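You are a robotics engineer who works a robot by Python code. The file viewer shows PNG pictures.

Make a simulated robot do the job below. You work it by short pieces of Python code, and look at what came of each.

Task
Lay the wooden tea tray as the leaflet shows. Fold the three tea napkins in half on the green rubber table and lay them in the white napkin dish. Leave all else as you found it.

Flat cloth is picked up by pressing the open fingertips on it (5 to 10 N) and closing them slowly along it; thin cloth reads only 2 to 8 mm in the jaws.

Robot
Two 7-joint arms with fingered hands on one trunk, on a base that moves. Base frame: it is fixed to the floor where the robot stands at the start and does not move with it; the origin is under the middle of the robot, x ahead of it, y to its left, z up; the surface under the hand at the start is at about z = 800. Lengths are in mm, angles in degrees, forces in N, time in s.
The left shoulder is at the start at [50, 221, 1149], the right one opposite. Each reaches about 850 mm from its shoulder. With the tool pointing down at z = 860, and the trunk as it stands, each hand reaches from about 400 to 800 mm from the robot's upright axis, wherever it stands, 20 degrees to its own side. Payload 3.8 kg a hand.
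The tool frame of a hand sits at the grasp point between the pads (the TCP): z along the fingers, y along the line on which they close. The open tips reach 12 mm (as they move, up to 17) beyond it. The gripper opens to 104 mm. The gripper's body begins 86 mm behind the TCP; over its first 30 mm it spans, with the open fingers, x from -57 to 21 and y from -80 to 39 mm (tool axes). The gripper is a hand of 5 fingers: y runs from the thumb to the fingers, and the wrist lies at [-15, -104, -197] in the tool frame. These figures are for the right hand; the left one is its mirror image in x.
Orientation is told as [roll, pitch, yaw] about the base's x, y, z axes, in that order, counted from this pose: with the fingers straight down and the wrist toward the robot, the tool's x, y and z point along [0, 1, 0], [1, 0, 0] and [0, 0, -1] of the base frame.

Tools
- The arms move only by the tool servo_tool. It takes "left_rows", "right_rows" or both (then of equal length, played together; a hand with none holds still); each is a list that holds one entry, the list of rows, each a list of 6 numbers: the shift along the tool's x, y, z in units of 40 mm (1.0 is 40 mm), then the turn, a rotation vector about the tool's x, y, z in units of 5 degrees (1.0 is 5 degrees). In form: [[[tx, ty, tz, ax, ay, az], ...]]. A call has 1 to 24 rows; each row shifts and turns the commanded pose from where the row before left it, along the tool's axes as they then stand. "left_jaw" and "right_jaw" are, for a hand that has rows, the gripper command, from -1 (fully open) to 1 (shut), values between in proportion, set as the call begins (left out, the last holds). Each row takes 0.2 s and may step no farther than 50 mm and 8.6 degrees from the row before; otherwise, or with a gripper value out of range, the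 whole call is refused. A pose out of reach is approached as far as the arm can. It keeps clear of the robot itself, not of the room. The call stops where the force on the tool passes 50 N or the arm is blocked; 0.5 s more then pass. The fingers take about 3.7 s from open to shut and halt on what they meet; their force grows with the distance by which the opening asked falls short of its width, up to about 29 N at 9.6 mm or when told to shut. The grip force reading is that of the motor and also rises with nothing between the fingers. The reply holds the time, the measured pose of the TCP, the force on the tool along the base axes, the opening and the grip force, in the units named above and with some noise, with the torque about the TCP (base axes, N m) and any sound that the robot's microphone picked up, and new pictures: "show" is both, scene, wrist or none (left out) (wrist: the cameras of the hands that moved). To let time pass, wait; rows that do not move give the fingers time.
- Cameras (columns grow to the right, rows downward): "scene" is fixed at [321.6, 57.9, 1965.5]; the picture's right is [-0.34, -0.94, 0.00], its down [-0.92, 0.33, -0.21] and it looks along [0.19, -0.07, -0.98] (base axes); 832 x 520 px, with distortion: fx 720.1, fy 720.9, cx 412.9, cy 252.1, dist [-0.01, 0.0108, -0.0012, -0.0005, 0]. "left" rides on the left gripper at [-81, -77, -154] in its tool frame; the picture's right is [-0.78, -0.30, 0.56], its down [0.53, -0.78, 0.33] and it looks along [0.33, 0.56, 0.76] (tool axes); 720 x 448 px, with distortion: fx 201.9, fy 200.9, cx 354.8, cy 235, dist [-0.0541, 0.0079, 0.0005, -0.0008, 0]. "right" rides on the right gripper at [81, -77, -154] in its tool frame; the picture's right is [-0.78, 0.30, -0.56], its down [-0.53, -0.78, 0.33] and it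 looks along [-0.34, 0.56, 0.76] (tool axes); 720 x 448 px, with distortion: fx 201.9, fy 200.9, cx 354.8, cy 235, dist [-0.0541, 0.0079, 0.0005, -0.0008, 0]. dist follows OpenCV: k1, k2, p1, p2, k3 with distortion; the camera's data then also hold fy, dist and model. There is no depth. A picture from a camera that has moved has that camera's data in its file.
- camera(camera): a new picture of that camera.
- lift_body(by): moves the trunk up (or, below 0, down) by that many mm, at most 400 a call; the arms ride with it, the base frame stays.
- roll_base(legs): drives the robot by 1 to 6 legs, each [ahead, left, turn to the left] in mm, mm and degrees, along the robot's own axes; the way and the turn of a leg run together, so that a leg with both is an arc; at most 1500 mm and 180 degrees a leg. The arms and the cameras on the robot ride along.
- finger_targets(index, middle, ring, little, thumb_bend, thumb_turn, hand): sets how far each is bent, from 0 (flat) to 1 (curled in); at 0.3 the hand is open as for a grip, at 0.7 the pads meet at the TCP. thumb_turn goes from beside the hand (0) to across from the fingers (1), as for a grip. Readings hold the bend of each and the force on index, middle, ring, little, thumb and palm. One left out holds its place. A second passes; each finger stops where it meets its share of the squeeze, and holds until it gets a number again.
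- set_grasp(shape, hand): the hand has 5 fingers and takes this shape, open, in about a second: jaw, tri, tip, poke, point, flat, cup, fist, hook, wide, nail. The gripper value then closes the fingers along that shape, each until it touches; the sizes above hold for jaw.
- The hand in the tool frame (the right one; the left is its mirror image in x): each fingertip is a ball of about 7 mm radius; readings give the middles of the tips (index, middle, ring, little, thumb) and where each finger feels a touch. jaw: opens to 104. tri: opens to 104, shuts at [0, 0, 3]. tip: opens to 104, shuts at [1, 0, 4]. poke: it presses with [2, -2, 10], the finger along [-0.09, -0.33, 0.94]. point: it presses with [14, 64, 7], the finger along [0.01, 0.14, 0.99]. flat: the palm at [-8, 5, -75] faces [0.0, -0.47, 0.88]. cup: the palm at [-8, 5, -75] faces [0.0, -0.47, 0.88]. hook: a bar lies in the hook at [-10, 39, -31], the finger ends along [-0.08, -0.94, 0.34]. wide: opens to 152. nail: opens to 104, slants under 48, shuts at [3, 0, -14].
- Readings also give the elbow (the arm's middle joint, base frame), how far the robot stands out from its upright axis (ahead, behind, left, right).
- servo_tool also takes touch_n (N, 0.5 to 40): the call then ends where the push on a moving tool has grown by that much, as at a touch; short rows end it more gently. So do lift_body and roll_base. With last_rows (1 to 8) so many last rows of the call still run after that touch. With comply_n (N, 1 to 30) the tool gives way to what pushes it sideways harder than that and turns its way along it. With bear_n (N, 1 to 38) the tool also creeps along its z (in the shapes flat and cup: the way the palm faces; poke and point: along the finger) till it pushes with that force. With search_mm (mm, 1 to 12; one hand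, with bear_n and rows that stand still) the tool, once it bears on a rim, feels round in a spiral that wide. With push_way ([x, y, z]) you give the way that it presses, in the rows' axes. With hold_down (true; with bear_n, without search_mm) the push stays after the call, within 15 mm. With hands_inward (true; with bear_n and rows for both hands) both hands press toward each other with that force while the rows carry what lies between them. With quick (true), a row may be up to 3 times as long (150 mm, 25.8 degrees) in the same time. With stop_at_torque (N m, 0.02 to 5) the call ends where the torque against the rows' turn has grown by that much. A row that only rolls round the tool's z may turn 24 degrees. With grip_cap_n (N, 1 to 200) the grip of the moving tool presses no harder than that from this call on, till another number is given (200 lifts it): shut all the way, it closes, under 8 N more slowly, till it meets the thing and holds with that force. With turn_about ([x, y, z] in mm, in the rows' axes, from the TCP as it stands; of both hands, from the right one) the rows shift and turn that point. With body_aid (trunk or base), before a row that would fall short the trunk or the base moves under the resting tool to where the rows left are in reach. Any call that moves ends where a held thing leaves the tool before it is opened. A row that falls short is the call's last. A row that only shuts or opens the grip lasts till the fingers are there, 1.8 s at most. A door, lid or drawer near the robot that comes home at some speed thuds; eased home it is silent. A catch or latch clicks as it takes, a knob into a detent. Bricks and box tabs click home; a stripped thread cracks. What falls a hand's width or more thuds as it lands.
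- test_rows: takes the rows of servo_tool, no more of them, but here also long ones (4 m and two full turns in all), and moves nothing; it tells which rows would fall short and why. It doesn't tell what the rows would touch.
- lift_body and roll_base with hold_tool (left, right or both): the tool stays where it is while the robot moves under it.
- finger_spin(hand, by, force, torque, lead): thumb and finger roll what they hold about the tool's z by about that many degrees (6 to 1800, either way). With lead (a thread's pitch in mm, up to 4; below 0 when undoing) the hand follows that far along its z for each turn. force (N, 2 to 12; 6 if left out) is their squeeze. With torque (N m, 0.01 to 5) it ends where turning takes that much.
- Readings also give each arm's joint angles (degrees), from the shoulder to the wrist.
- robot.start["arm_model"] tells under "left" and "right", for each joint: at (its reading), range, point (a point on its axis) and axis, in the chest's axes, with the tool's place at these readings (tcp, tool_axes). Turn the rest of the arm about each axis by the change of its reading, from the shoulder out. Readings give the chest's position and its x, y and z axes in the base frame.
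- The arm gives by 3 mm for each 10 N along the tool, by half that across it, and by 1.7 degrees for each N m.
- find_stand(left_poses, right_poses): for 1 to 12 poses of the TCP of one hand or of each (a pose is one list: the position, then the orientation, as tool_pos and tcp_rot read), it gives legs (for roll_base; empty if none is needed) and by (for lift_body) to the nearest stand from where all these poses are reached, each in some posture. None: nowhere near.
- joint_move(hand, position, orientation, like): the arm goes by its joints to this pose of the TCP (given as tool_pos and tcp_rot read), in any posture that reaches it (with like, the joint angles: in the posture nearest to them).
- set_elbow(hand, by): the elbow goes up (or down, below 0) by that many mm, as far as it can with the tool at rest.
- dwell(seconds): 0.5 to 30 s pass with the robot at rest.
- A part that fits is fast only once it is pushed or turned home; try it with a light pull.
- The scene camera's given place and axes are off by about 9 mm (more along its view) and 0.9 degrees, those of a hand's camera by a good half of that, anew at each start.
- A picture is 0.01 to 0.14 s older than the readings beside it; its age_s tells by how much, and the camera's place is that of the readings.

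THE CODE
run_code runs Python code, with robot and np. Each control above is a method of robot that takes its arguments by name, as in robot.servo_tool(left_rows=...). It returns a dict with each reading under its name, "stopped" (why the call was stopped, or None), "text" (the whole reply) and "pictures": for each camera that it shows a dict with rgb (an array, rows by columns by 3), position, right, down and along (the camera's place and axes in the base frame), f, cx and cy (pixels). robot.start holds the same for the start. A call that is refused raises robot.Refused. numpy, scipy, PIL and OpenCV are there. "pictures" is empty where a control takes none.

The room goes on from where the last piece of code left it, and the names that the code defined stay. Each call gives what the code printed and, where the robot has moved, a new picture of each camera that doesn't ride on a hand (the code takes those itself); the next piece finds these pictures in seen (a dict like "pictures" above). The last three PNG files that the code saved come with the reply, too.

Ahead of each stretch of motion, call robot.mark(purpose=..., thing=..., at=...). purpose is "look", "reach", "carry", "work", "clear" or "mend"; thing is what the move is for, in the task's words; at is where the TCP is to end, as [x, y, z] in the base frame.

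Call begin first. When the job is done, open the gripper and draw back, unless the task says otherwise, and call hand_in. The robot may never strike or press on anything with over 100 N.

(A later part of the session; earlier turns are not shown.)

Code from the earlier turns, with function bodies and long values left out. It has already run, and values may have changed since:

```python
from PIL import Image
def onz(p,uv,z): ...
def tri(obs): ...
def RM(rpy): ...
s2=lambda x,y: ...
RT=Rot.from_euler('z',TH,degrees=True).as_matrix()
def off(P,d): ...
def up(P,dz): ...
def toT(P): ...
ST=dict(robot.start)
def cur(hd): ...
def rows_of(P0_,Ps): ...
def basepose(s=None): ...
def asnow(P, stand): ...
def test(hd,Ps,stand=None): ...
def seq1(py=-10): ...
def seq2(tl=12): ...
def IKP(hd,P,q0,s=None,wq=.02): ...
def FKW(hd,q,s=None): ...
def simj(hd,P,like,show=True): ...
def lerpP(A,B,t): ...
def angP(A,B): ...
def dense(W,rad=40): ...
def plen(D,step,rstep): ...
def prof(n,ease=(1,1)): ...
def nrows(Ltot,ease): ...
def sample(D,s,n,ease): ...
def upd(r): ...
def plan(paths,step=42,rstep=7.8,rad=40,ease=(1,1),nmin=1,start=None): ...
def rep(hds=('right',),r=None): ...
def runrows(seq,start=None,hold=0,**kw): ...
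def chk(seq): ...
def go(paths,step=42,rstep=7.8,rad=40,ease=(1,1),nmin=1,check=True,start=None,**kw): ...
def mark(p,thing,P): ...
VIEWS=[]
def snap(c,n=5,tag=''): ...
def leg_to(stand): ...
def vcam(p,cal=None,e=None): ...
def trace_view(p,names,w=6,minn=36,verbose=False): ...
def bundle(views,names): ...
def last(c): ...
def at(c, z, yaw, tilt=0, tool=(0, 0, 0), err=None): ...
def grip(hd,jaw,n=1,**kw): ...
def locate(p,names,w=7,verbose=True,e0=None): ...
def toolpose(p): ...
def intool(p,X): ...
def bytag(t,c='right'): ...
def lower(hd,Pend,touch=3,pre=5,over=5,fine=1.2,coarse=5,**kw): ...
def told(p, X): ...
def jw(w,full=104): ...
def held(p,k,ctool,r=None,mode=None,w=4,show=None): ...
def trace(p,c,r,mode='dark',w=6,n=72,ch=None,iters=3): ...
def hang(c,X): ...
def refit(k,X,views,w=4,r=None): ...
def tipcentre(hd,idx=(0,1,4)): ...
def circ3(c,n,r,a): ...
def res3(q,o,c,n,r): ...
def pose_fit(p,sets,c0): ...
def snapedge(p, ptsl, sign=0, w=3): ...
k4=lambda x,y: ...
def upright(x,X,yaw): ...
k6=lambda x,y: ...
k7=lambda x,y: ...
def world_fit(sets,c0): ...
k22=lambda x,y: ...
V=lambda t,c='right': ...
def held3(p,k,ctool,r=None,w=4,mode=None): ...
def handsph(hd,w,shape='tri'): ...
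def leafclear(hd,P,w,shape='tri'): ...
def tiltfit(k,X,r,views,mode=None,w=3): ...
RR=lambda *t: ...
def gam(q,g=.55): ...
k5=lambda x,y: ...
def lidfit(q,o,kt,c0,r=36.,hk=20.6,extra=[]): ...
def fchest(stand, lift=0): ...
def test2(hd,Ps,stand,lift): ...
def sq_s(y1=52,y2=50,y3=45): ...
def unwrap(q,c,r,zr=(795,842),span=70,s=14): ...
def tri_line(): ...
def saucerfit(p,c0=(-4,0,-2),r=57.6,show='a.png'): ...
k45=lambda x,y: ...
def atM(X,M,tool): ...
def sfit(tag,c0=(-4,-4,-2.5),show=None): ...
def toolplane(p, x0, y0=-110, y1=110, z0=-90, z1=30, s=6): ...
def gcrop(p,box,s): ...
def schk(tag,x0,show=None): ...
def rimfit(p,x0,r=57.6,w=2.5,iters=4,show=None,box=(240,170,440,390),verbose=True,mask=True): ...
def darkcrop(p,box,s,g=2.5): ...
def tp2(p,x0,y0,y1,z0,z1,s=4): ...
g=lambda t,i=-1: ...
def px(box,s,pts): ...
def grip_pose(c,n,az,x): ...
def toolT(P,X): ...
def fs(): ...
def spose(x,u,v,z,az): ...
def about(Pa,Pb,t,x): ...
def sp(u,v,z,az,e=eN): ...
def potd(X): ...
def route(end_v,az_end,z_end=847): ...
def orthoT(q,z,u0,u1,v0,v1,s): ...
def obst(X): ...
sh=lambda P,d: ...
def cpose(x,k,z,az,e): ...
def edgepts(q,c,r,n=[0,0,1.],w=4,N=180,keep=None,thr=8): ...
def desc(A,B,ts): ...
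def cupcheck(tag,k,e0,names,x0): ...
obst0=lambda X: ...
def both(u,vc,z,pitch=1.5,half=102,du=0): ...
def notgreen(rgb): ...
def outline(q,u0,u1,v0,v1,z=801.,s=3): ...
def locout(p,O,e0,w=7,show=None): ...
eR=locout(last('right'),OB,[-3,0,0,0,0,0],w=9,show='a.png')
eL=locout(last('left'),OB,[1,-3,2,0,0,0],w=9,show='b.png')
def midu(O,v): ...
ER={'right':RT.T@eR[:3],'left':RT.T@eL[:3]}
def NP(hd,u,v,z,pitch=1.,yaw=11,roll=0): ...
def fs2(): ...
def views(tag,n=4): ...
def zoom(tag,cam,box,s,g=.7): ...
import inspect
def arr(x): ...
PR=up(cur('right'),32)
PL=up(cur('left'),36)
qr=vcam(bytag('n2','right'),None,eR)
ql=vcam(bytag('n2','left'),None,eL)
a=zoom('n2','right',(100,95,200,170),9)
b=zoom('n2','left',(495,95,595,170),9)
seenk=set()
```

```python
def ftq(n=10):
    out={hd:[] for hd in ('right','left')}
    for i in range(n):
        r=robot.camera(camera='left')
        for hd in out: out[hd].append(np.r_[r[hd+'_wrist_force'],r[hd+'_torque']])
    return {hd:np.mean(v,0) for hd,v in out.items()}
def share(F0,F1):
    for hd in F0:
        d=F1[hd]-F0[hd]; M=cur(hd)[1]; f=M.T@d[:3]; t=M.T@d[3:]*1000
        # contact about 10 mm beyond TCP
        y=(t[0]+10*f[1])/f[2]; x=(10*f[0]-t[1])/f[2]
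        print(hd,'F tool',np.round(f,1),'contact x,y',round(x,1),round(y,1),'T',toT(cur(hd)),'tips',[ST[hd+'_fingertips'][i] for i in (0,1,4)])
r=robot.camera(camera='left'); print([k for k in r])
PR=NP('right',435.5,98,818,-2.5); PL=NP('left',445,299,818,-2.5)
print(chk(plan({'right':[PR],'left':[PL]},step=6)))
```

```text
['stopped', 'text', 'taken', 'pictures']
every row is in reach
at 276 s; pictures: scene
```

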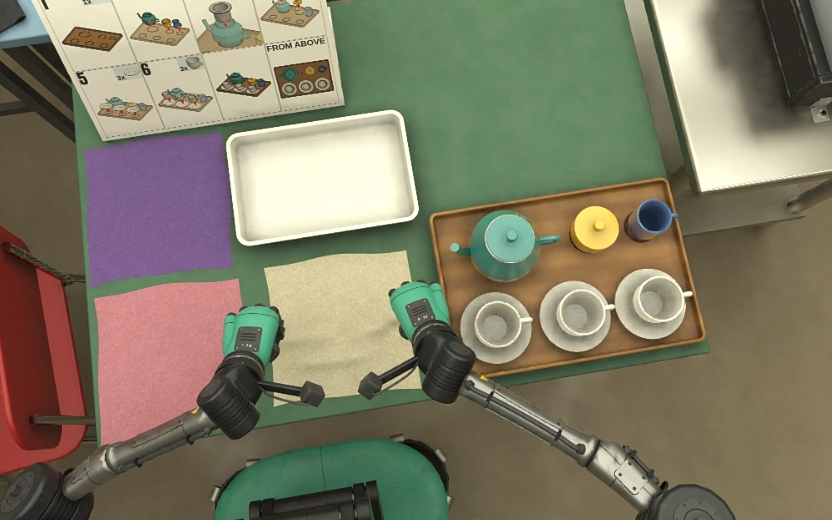

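```python
def ft(): return {hd:np.r_[ST[hd+'_wrist_force'],ST[hd+'_torque']] for hd in ('right','left')}
PR=NP('right',435.5,98,816,-2.5); PL=NP('left',445,299,816,-2.5)
mark('mend','beige tea napkin',up(PR,-5))
go({'right':[PR],'left':[PL]},step=6,nmin=9,right_jaw=jw(52),left_jaw=jw(52))
F0=ft(); print(F0); fs2()
Z=[[[0]*6]*5]
r=upd(robot.servo_tool(right_rows=Z,left_rows=Z,bear_n=8)); rep(['right','left'],r)
F1=ft(); share(F0,F1); fs2(); views('n3')
```

```text
right T [438.9  95.3 818.4  11.   -2.3  -0.3] F [0.3 0.4 0.1] w 52.0 gf 0.0 ff [0.0, 0.1, 0.0, 0.0, 0.1, 0.0] q [33, 76, -47, 130, 41, -57, 48]
left T [442.1 298.9 816.  -11.1  -2.6  -0. ] F [ 0.2 -0.3 -0.3] w 51.7 gf 0.1 ff [0.1, 0.1, 0.0, 0.0, 0.1, 0.0] q [45, 20, -63, 114, 14, -91, 57]
t 278.8 stopped: None {"left joints allow a turn about the tool's z of": [220.0, -40.0], "right joints allow a turn about the tool's z of": [120.0, -210.0]}
{'right': array([ 0.3,  0.4,  0.1, -0.1,  0. , -0. ]), 'left': array([ 0.2, -0.3, -0.3,  0. ,  0. ,  0. ])}
  right true [436.1  97.6 815.9] F [0.3, 0.4, 0.1] w 52.0 ff [0.0, 0.1, 0.0, 0.0, 0.1, 0.0] tips [[8.1, 32.2, 3.9], [-9.4, 32.8, 4.0], [0.3, -33.9, 2.3]]
  left true [444.7 298.6 814.9] F [0.2, -0.3, -0.3] w 51.7 ff [0.1, 0.1, 0.0, 0.0, 0.1, 0.0] tips [[-8.3, 32.0, 4.4], [8.3, 33.5, 4.3], [-0.4, -33.0, 2.5]]
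right T [438.8  95.6 814.7  11.   -1.7  -0.1] F [ 0.1 -0.3  8.7] w 52.2 gf 0.0 ff [0.1, 0.0, 0.0, 0.0, 0.1, 0.1] q [33, 76, -48, 130, 40, -56, 48]
left T [442.4 298.1 810.5 -11.2  -1.8  -0.2] F [-0.2 -0.5  7.1] w 52.4 gf 0.0 ff [0.0, 0.0, 0.1, 0.0, 0.0, 0.0] q [44, 21, -63, 114, 13, -90, 57]
t 280.4 stopped: None {'left_mean force': [0.21, -0.45, 4.71], 'right_mean force': [0.36, -0.01, 5.65], "left joints allow a turn about the tool's z of": [220.0, -40.0], "right joints allow a turn about the tool's z of": [70.0, -210.0]}
right F tool [-0.7 -0.5 -8.6] contact x,y 1.7 33.1 T [438.8  95.6 814.7  11.   -1.7  -0.1] tips [[8.4, 33.3, 3.6], [-9.0, 31.8, 3.4], [0.3, -33.9, 2.3]]
left F tool [-0.4 -0.5 -7.4] contact x,y -10.5 35.6 T [442.4 298.1 810.5 -11.2  -1.8  -0.2] tips [[-8.3, 32.0, 4.4], [9.2, 32.8, 4.1], [-0.4, -33.0, 2.5]]
  right true [436.1  97.8 812.2] F [0.1, -0.3, 8.7] w 52.2 ff [0.1, 0.0, 0.0, 0.0, 0.1, 0.1] tips [[8.4, 33.3, 3.6], [-9.0, 31.8, 3.4], [0.3, -33.9, 2.3]]
  left true [444.9 297.8 809.4] F [-0.2, -0.5, 7.1] w 52.4 ff [0.0, 0.0, 0.1, 0.0, 0.0, 0.0] tips [[-8.3, 32.0, 4.4], [9.2, 32.8, 4.1], [-0.4, -33.0, 2.5]]
at 280 s; pictures: scene, a.png, b.png
```

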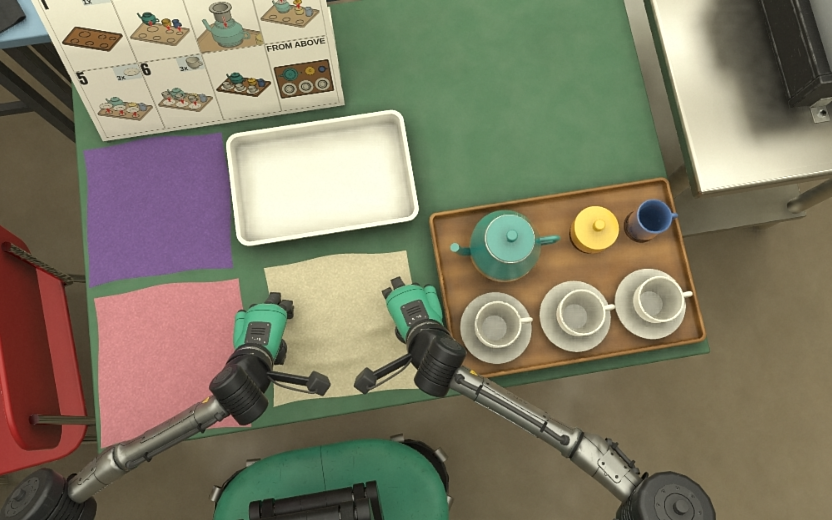

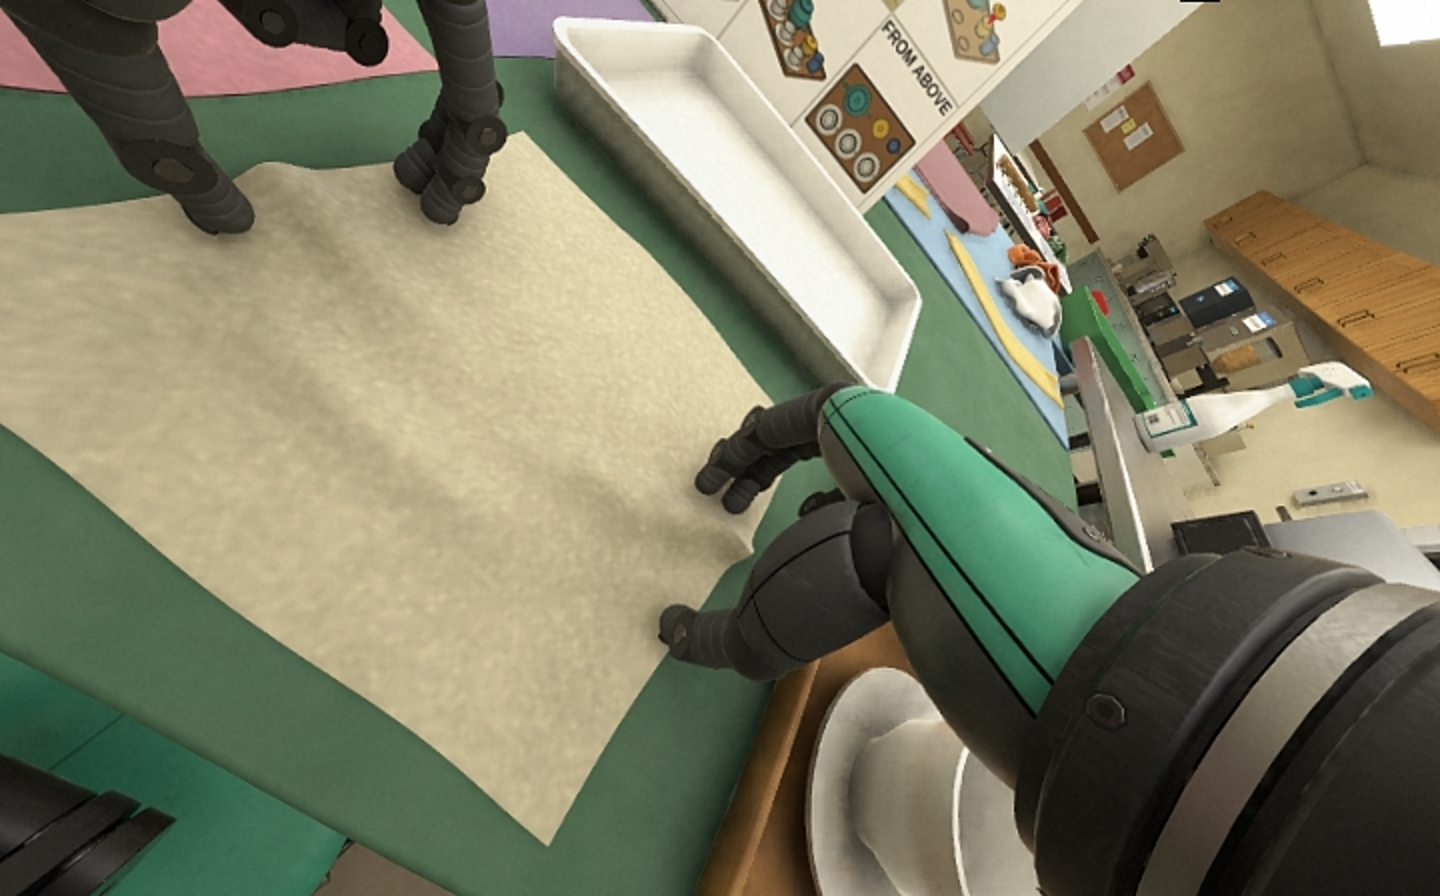

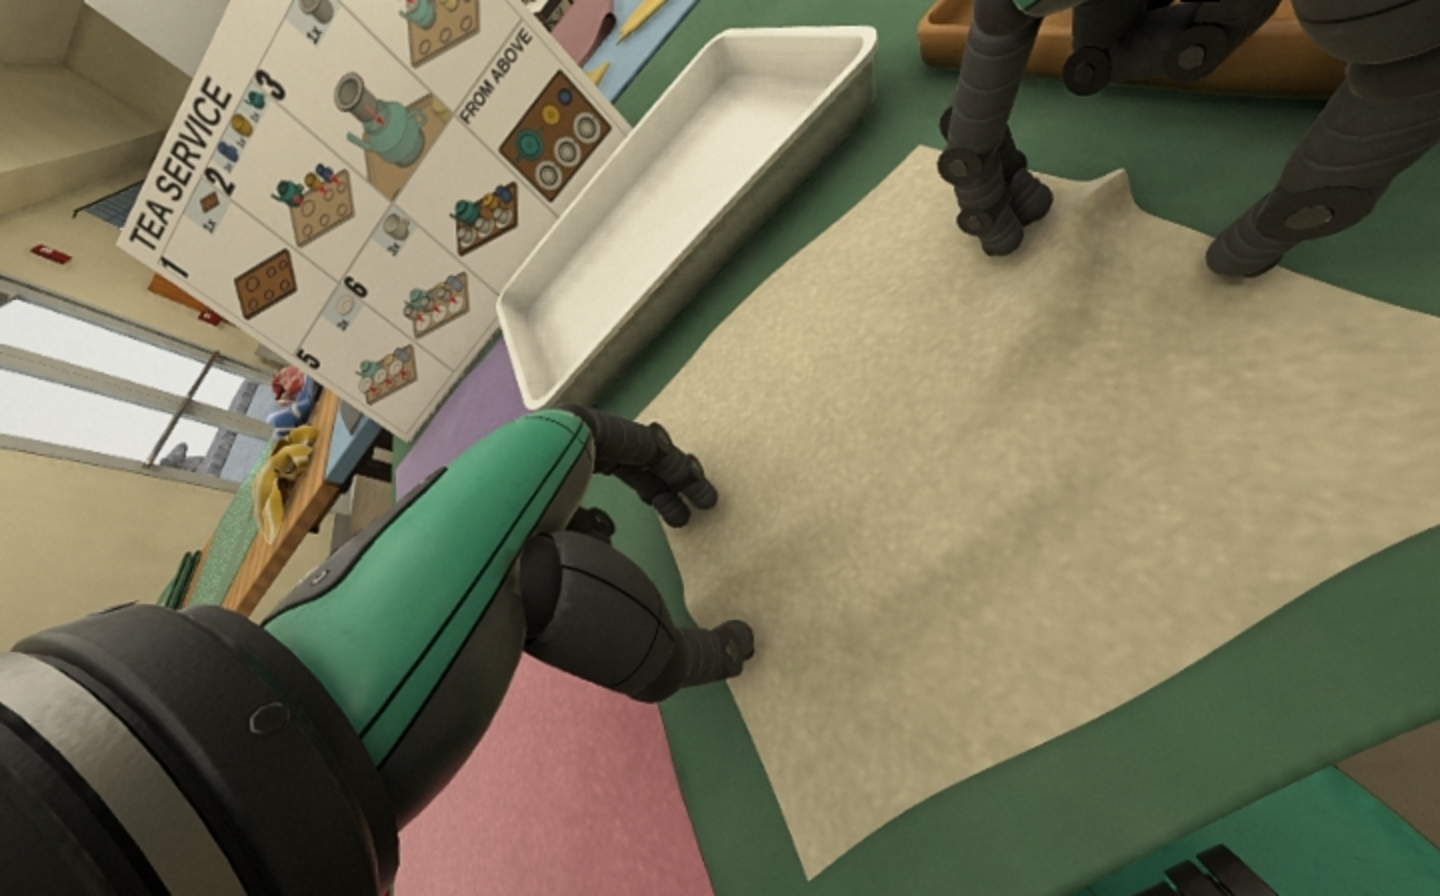

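```python
s=bytag('b_press','right')['st']
for hd in ('right','left'): print(hd,toT((np.array(s[hd+'_tool_pos']),RM(s[hd+'_tcp_rot']))))
Z=[[[0,0,0,-.15,0,0]]*2+[[0]*6]*2]
r=upd(robot.servo_tool(right_rows=Z,left_rows=Z,bear_n=8)); print(r['stopped'])
F1=ft(); share(F0,F1); fs2()
```

```text
right [436.4  90.4 813.9  11.2   1.    0. ]
left [437.  302.4 810.2 -10.7   1.1  -0. ]
None
right F tool [-1.  -1.6 -6.7] contact x,y -10.8 30.6 T [437.8  96.4 813.8  10.9  -0.5  -0.2] tips [[10.3, 31.7, 3.0], [-8.9, 32.2, 3.4], [0.3, -33.9, 2.3]]
left F tool [ 0.7 -0.3 -7. ] contact x,y -3.8 24.5 T [441.7 299.  809.6 -11.3  -0.7  -0.4] tips [[-8.3, 32.0, 4.4], [8.1, 32.6, 3.6], [-0.4, -33.0, 2.5]]
  right true [435.   98.6 811.3] F [-1.2, -0.6, 6.8] w 52.3 ff [0.0, 0.0, 0.0, 0.0, 0.1, 0.0] tips [[10.3, 31.7, 3.0], [-8.9, 32.2, 3.4], [0.3, -33.9, 2.3]]
  left true [444.3 298.7 808.5] F [0.3, 0.5, 6.7] w 52.6 ff [0.0, 0.0, 0.0, 0.1, 0.0, 0.0] tips [[-8.3, 32.0, 4.4], [8.1, 32.6, 3.6], [-0.4, -33.0, 2.5]]
at 282 s; pictures: scene
```

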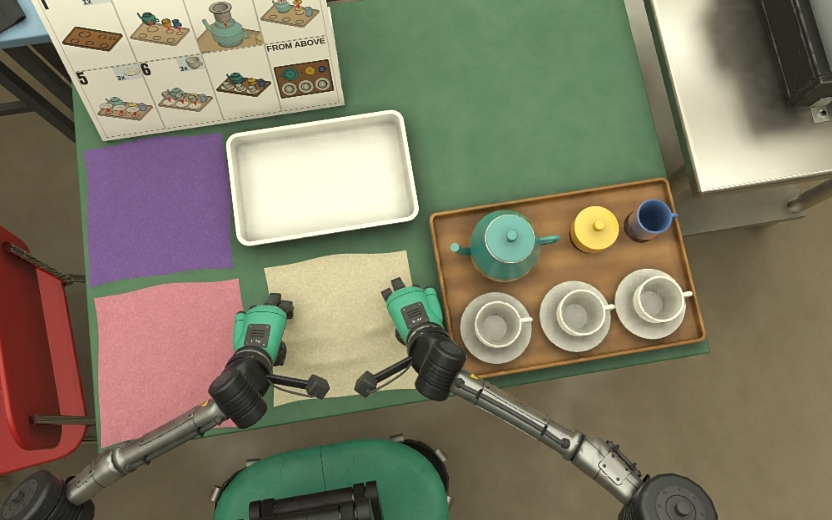

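```python
ZR=[[[0,0,0,-.18,0,0]]+[[0]*6]*2]; ZL=[[[0,0,0,-.15,0,0]]+[[0]*6]*2]
r=upd(robot.servo_tool(right_rows=ZR,left_rows=ZL,bear_n=9)); print(r['stopped'])
F1=ft(); print(F1); share(F0,F1); fs2()
```

```text
None
{'right': array([-1.7, -1.7,  9.8, -0.1,  0. , -0.1]), 'left': array([-0.3,  1.3,  7.8, -0.1, -0.2,  0. ])}
right F tool [-2.1 -2.  -9.7] contact x,y -5.1 1.8 T [437.6  96.  813.7  11.2   0.3  -0.5] tips [[8.9, 32.6, 4.0], [-9.5, 33.2, 4.2], [0.3, -33.9, 2.3]]
left F tool [ 1.3 -1.  -8.1] contact x,y -1.7 27.9 T [441.6 298.7 809.2 -11.3   0.   -0.3] tips [[-8.3, 32.0, 4.4], [9.9, 32.8, 3.4], [-0.2, -34.0, 2.3]]
  right true [434.9  98.2 811.2] F [-1.7, -1.7, 9.8] w 52.2 ff [0.0, 0.0, 0.0, 0.0, 0.1, 0.0] tips [[8.9, 32.6, 4.0], [-9.5, 33.2, 4.2], [0.3, -33.9, 2.3]]
  left true [444.1 298.4 808.1] F [-0.3, 1.3, 7.8] w 52.0 ff [0.1, 0.1, 0.0, 0.0, 0.1, 0.0] tips [[-8.3, 32.0, 4.4], [9.9, 32.8, 3.4], [-0.2, -34.0, 2.3]]
at 283 s; pictures: scene
```

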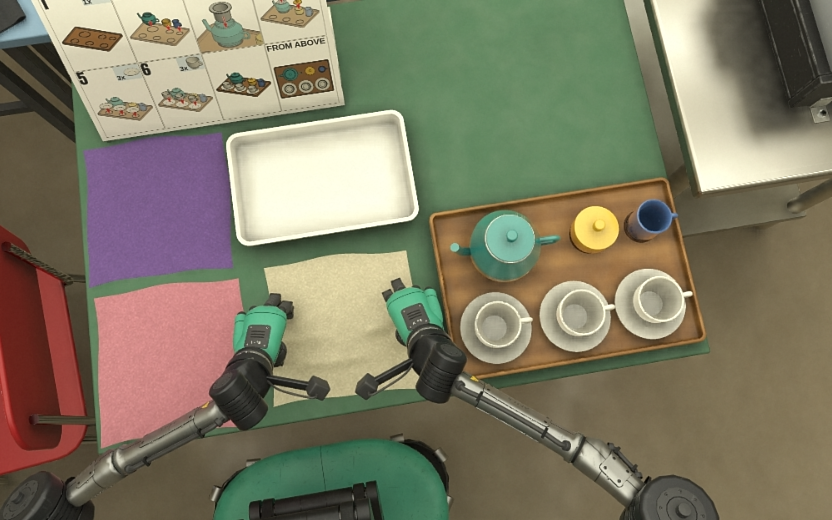

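```python
ZR=[[[0]*6]*2]; ZL=[[[0,0,0,-.11,0,0]]+[[0]*6]]
r=upd(robot.servo_tool(right_rows=ZR,left_rows=ZL,bear_n=9)); print(r['stopped'])
F1=ft(); share(F0,F1)
mark('work','beige tea napkin',cur('right'))
Z=[[[0]*6]*7]
r=upd(robot.servo_tool(right_rows=Z,left_rows=Z,bear_n=9,right_jaw=jw(14),left_jaw=jw(14))); rep(['right','left'],r)
F1=ft(); share(F0,F1); views('n4')
```

```text
None
right F tool [-2.1 -1.6 -8.1] contact x,y 1.2 9.3 T [437.8  96.  813.8  11.1   0.3  -0.3] tips [[8.9, 32.6, 4.0], [-7.6, 33.7, 4.5], [0.3, -33.9, 2.3]]
left F tool [ -0.1  -1.1 -10.5] contact x,y 4.9 -4.9 T [441.3 298.7 809.6 -11.3   0.3  -0.4] tips [[-8.3, 32.0, 4.4], [9.9, 32.8, 3.4], [0.5, -32.3, 3.4]]
right T [439.7  95.8 813.2  11.2   0.2  -0.2] F [ 2.4 -1.4  8.5] w 7.8 gf 0.7 ff [0.0, 0.1, 0.0, 0.0, 0.1, 0.0] q [31, 77, -48, 130, 37, -54, 50]
left T [443.9 299.  808.9 -11.1   0.7  -0.3] F [3.6 0.  9.3] w 7.9 gf 0.6 ff [0.0, 0.0, 0.0, 0.1, 0.3, 0.0] q [43, 22, -64, 115, 10, -88, 58]
t 286.9 stopped: None {'left_mean force': [3.62, -0.03, 10.01], 'right_mean force': [2.1, -1.04, 9.78], "left joints allow a turn about the tool's z of": [230.0, -40.0], "right joints allow a turn about the tool's z of": [70.0, -210.0]}
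right F tool [-1.9  2.1 -8.4] contact x,y 1.0 -2.5 T [439.7  95.8 813.2  11.2   0.2  -0.2] tips [[8.9, 5.1, 3.7], [-9.4, 12.9, 2.5], [-0.6, -11.0, 2.3]]
left F tool [ 1.5  3.2 -9.6] contact x,y -12.3 12.1 T [443.9 299.  808.9 -11.1   0.7  -0.3] tips [[-8.7, 8.1, 3.6], [9.2, 11.1, 2.7], [-1.1, -10.4, 2.3]]
at 287 s; pictures: scene, a.png, b.png
```

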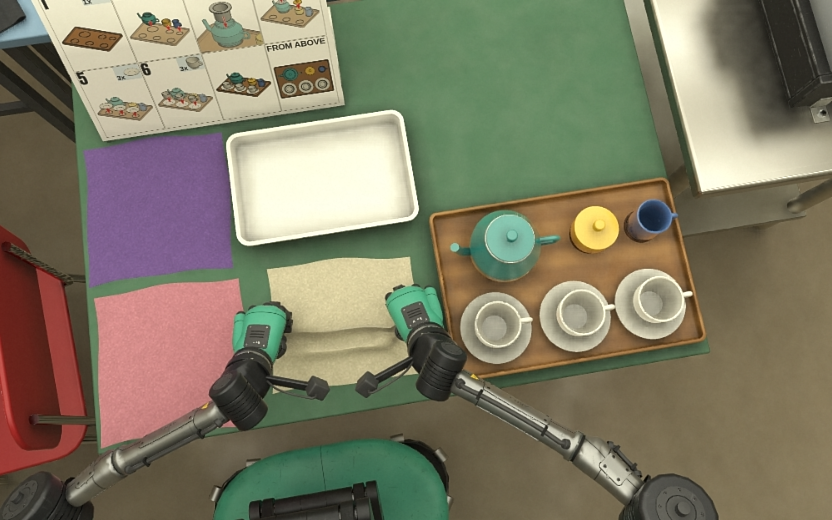

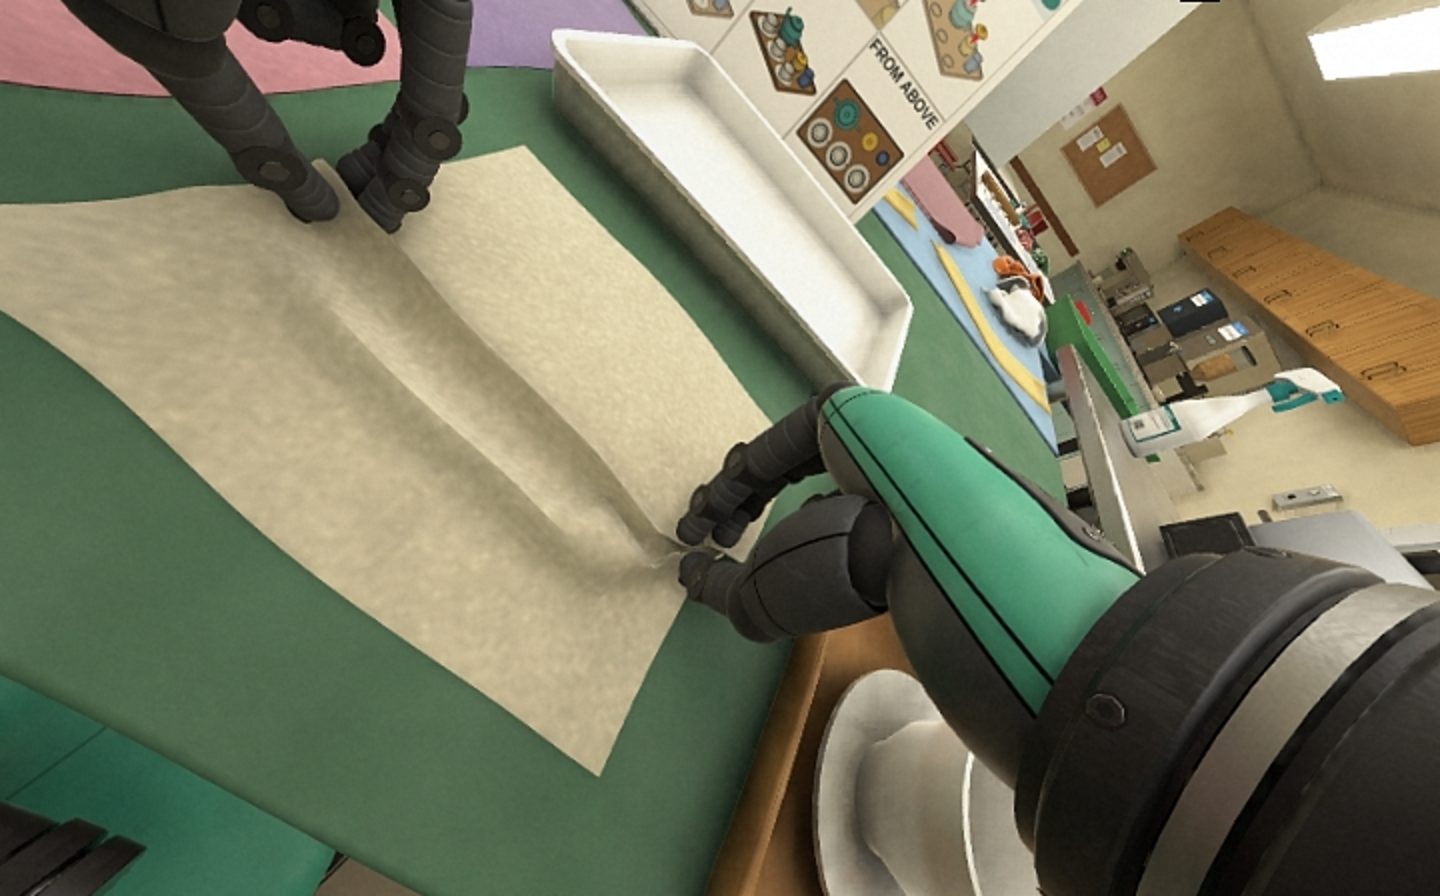

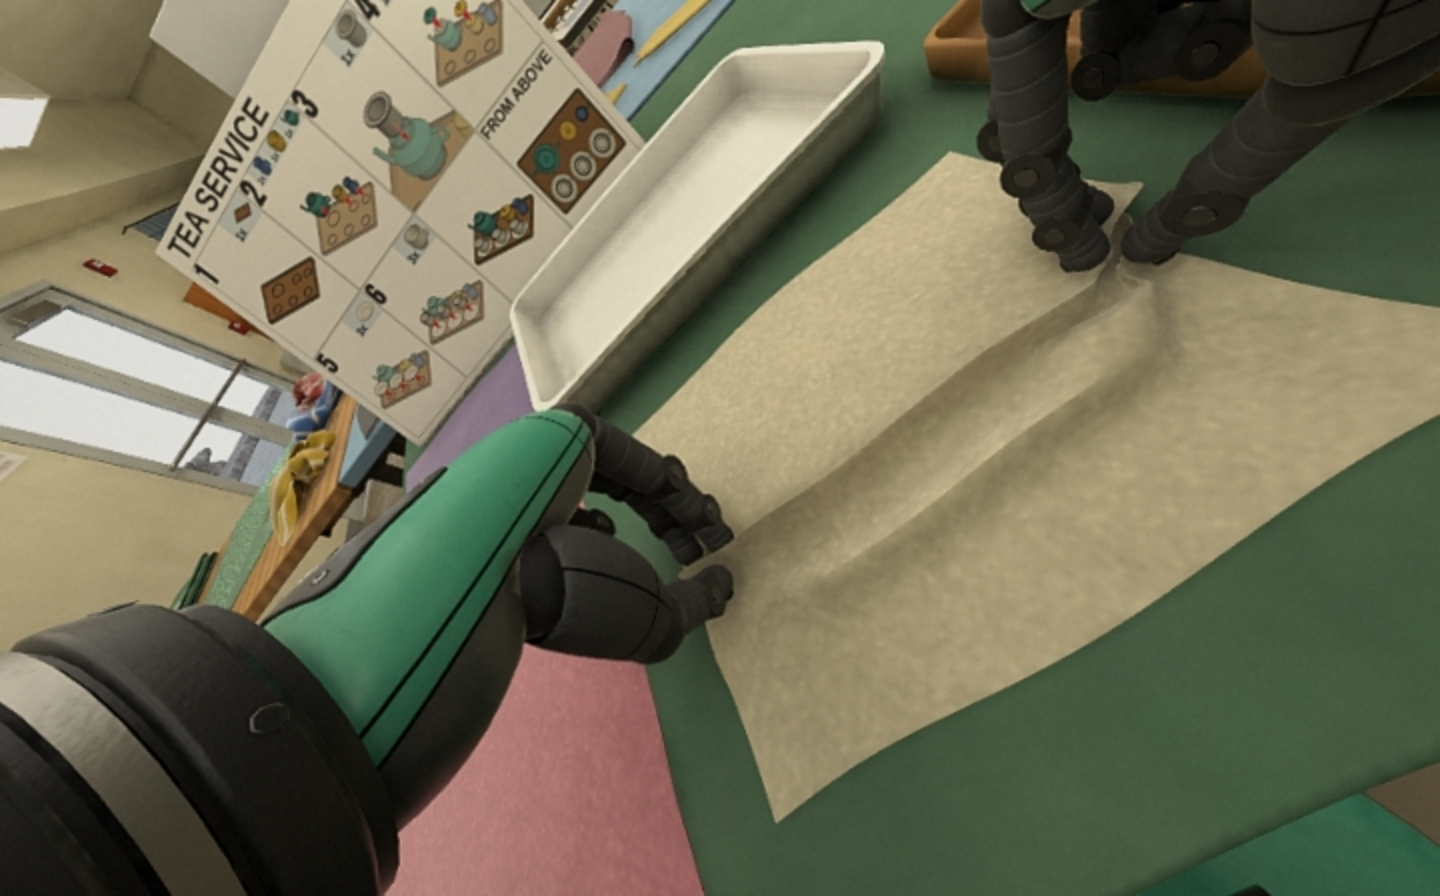

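```python
Z=[[[0]*6]*4]
r=upd(robot.servo_tool(right_rows=Z,left_rows=Z,right_jaw=1,left_jaw=1,grip_cap_n=12)); rep(['right','left'],r); fs2()
views('n5')
PR=NP('right',440,98,858,1); PL=NP('left',445,299,858,1)
mark('work','beige tea napkin',PR)
go({'right':[PR],'left':[PL]},step=10)
views('n6'); fs2()
```

```text
right T [439.8  96.7 813.4  11.2   0.3  -0.2] F [ 2.7 -0.9  9. ] w 3.5 gf 12.2 ff [0.0, 0.0, 0.1, 0.0, 0.0, 0.1] q [31, 77, -48, 130, 37, -54, 50]
left T [443.9 299.1 809.4 -11.    0.8  -0.3] F [3.7 0.2 9.2] w 3.8 gf 12.0 ff [0.1, 0.0, 0.0, 0.0, 0.0, 0.0] q [43, 22, -64, 115, 10, -88, 58]
t 288.5 stopped: None {'left_mean force': [3.68, -0.43, 9.55], 'right_mean force': [2.61, -0.79, 8.48], "left joints allow a turn about the tool's z of": [230.0, -40.0], "right joints allow a turn about the tool's z of": [70.0, -210.0]}
  right true [437.   98.9 810.9] F [2.7, -0.9, 9.0] w 3.5 ff [0.0, 0.0, 0.1, 0.0, 0.0, 0.1] tips [[8.4, 3.3, 4.1], [-9.4, 10.0, 3.0], [0.4, -9.0, 1.8]]
  left true [446.5 298.8 808.3] F [3.7, 0.2, 9.2] w 3.8 ff [0.1, 0.0, 0.0, 0.0, 0.0, 0.0] tips [[-8.7, 7.3, 3.5], [9.4, 5.1, 2.2], [-0.7, -4.8, 1.3]]
right T [441.4  94.4 854.7  10.7   0.5  -0.1] F [0.5 1.7 0.1] w 0.4 gf 12.1 ff [0.0, 0.0, 0.1, 0.1, 0.0, 0.0] q [34, 80, -44, 134, 44, -57, 50]
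left T [441.7 299.2 852.2 -11.2   0.1  -0.1] F [-0.2 -1.2  0.1] w 3.5 gf 12.0 ff [0.0, 0.1, 0.0, 0.1, 0.0, 0.0] q [46, 20, -61, 119, 14, -95, 56]
t 291.2 stopped: None {"left joints allow a turn about the tool's z of": [230.0, -30.0], "right joints allow a turn about the tool's z of": [120.0, -210.0]}
  right true [438.6  96.6 852.2] F [0.5, 1.7, 0.1] w 0.4 ff [0.0, 0.0, 0.1, 0.1, 0.0, 0.0] tips [[7.5, 2.7, 3.7], [-8.2, 7.4, 2.6], [0.6, -8.7, 2.6]]
  left true [444.2 298.9 851.1] F [-0.2, -1.2, 0.1] w 3.5 ff [0.0, 0.1, 0.0, 0.1, 0.0, 0.0] tips [[-8.7, 7.3, 3.5], [9.4, 5.1, 2.2], [-0.7, -4.8, 1.3]]
at 291 s; pictures: scene, a.png, b.png
```

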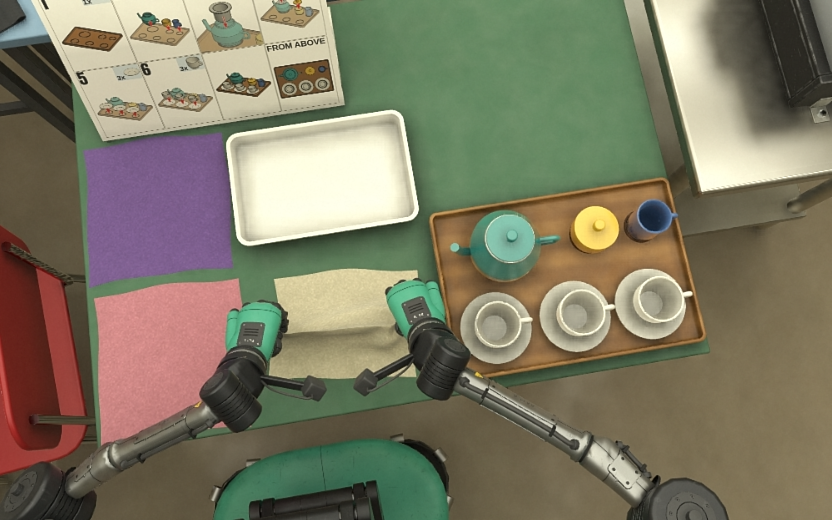

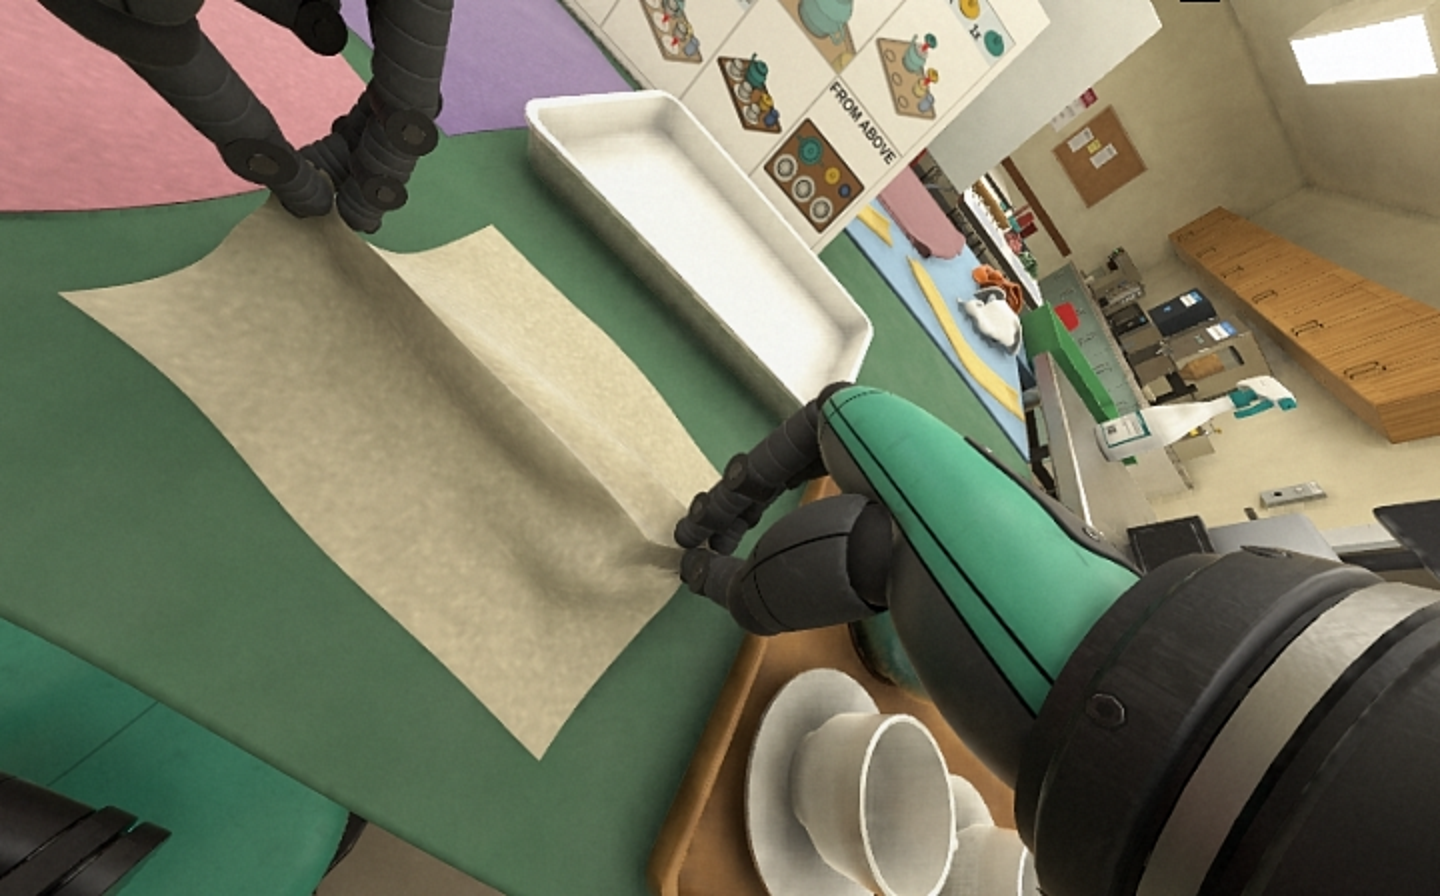

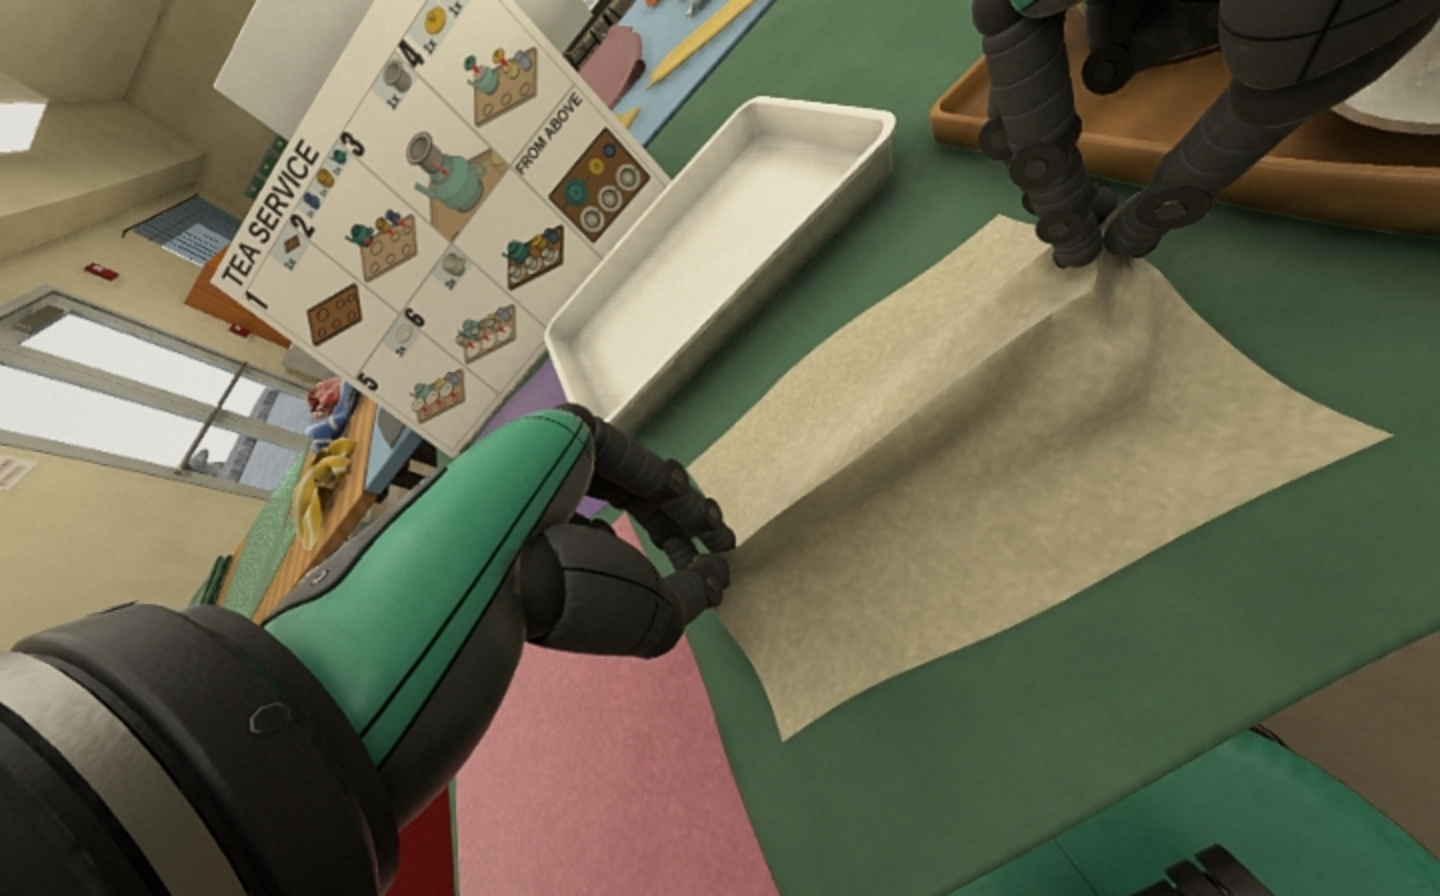

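```python
PR=NP('right',452,98,940,3); PL=NP('left',452,297,940,3)
mark('work','beige tea napkin',PR)
go({'right':[PR],'left':[PL]},step=16)
views('n7'); fs2()
```

```text
right T [454.1  95.5 942.9  11.1   3.2   0. ] F [0.5 0.9 0. ] w 0.3 gf 11.8 ff [0.0, 0.0, 0.0, 0.1, 0.0, 0.0] q [43, 82, -36, 136, 57, -64, 45]
left T [448.5 297.5 941.5 -11.    3.2   0.2] F [ 0.  -0.3 -0.3] w 3.5 gf 11.6 ff [0.0, 0.1, 0.0, 0.0, 0.0, 0.0] q [54, 16, -56, 122, 18, -106, 54]
t 293.3 stopped: None {"left joints allow a turn about the tool's z of": [230.0, -20.0], "right joints allow a turn about the tool's z of": [120.0, -210.0]}
  right true [451.3  97.7 940.4] F [0.5, 0.9, 0.0] w 0.3 ff [0.0, 0.0, 0.0, 0.1, 0.0, 0.0] tips [[7.5, 2.7, 3.7], [-8.2, 7.4, 2.6], [0.6, -8.7, 2.6]]
  left true [451.  297.2 940.4] F [0.0, -0.3, -0.3] w 3.5 ff [0.0, 0.1, 0.0, 0.0, 0.0, 0.0] tips [[-8.7, 7.3, 3.5], [9.4, 5.1, 2.2], [-0.7, -4.8, 1.3]]
at 294 s; pictures: scene, a.png, b.png
```

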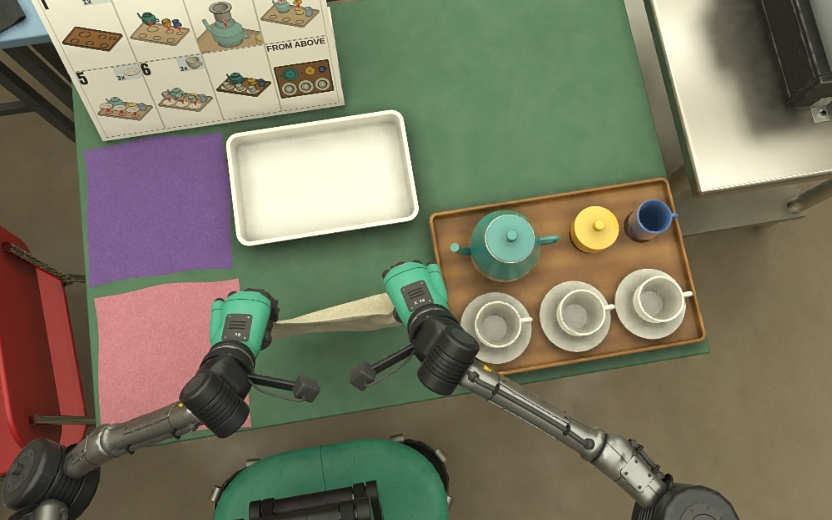

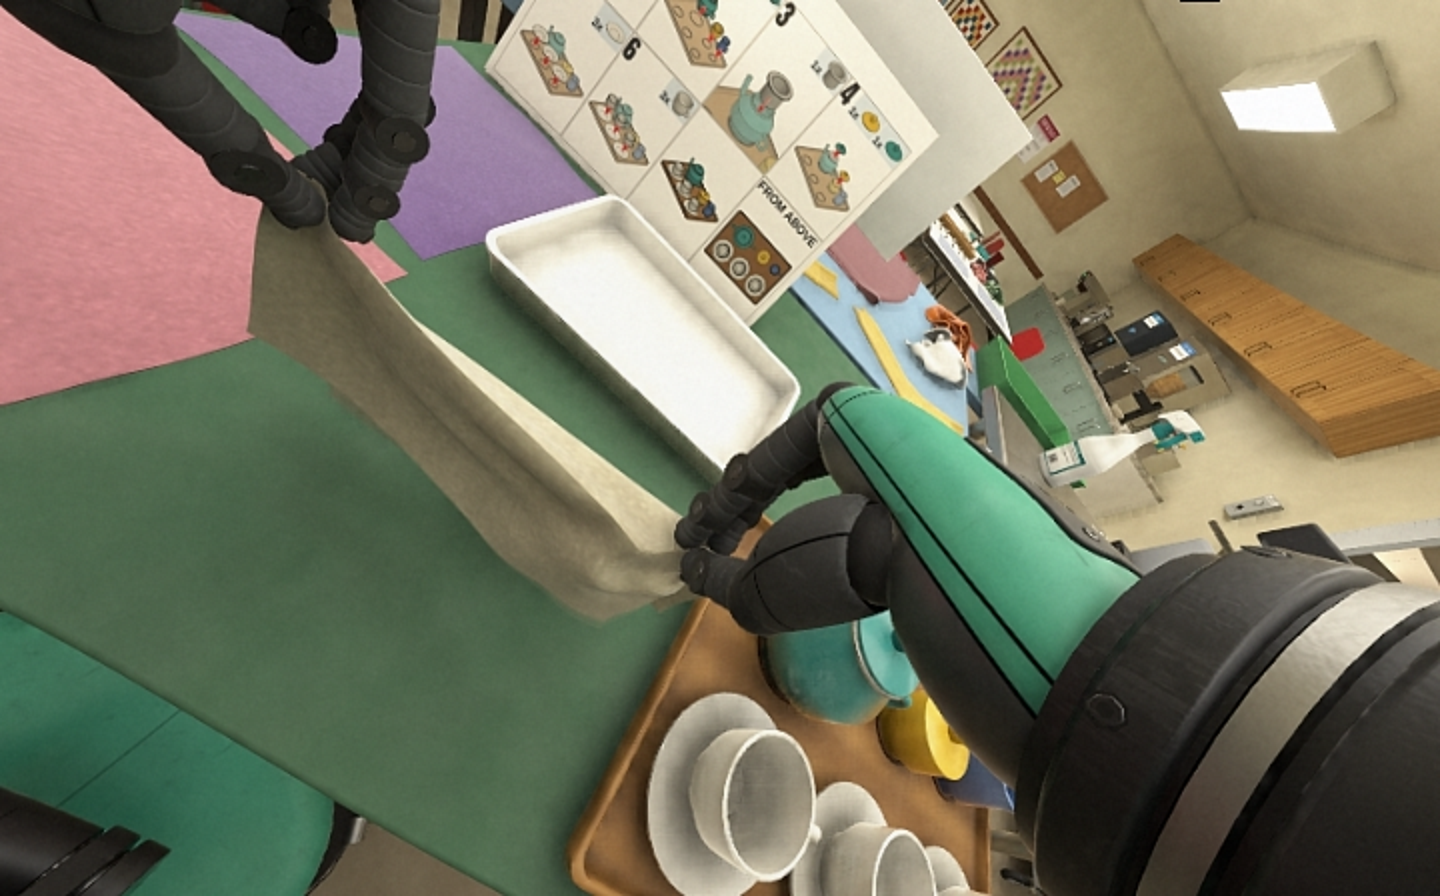

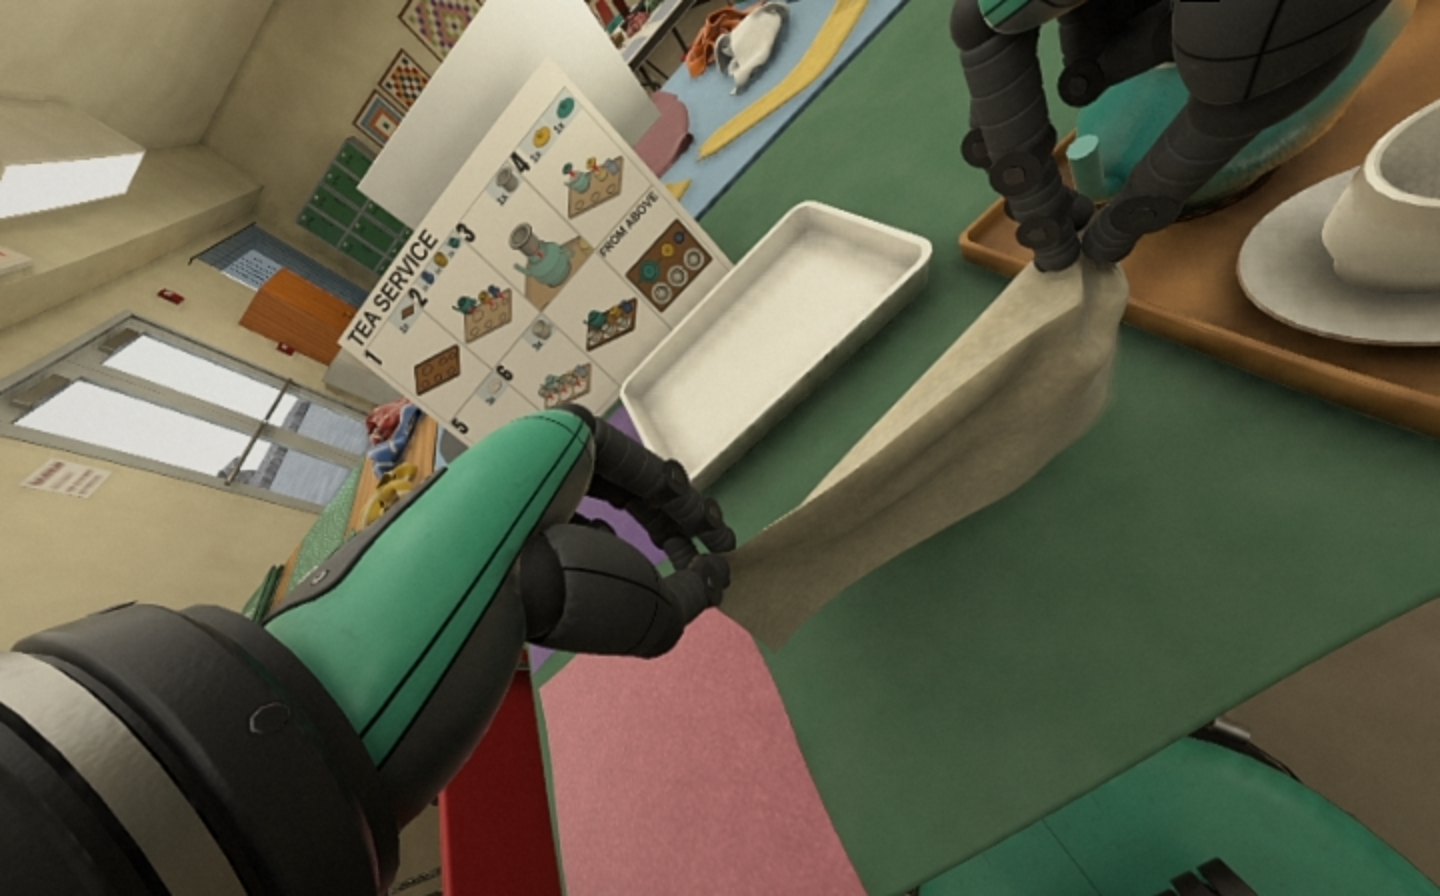

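```python
qr=vcam(bytag('n7','right'),None,eR); ql=vcam(bytag('n7','left'),None,eL)
X,res=tri([(qr,(247.5/2-.25,331/2-.25)),(ql,(778/2-.25,652/2-.25))]); print(RT.T@X,res)
a=zoom('n7','right',(110,80,370,330),3.5); b=zoom('n7','left',(335,100,595,350),3.5)
Image.fromarray(np.hstack([a,b])).save('a.png')
Image.fromarray(orthoT(vcam(bytag('n7','scene')),880,380,560,50,350,4)).save('b.png')
qr=vcam(bytag('n4','right'),None,eR); ql=vcam(bytag('n4','left'),None,eL)
Image.fromarray(np.hstack([orthoT(qr,801,300,580,50,350,3),orthoT(ql,801,300,580,50,350,3)])).save('c.png')
```

```text
[423.7 319.1 857.6] [array([-0.2,  0.1]), array([-0.1, -0.2])]
at 294 s; pictures: a.png, b.png, c.png
```

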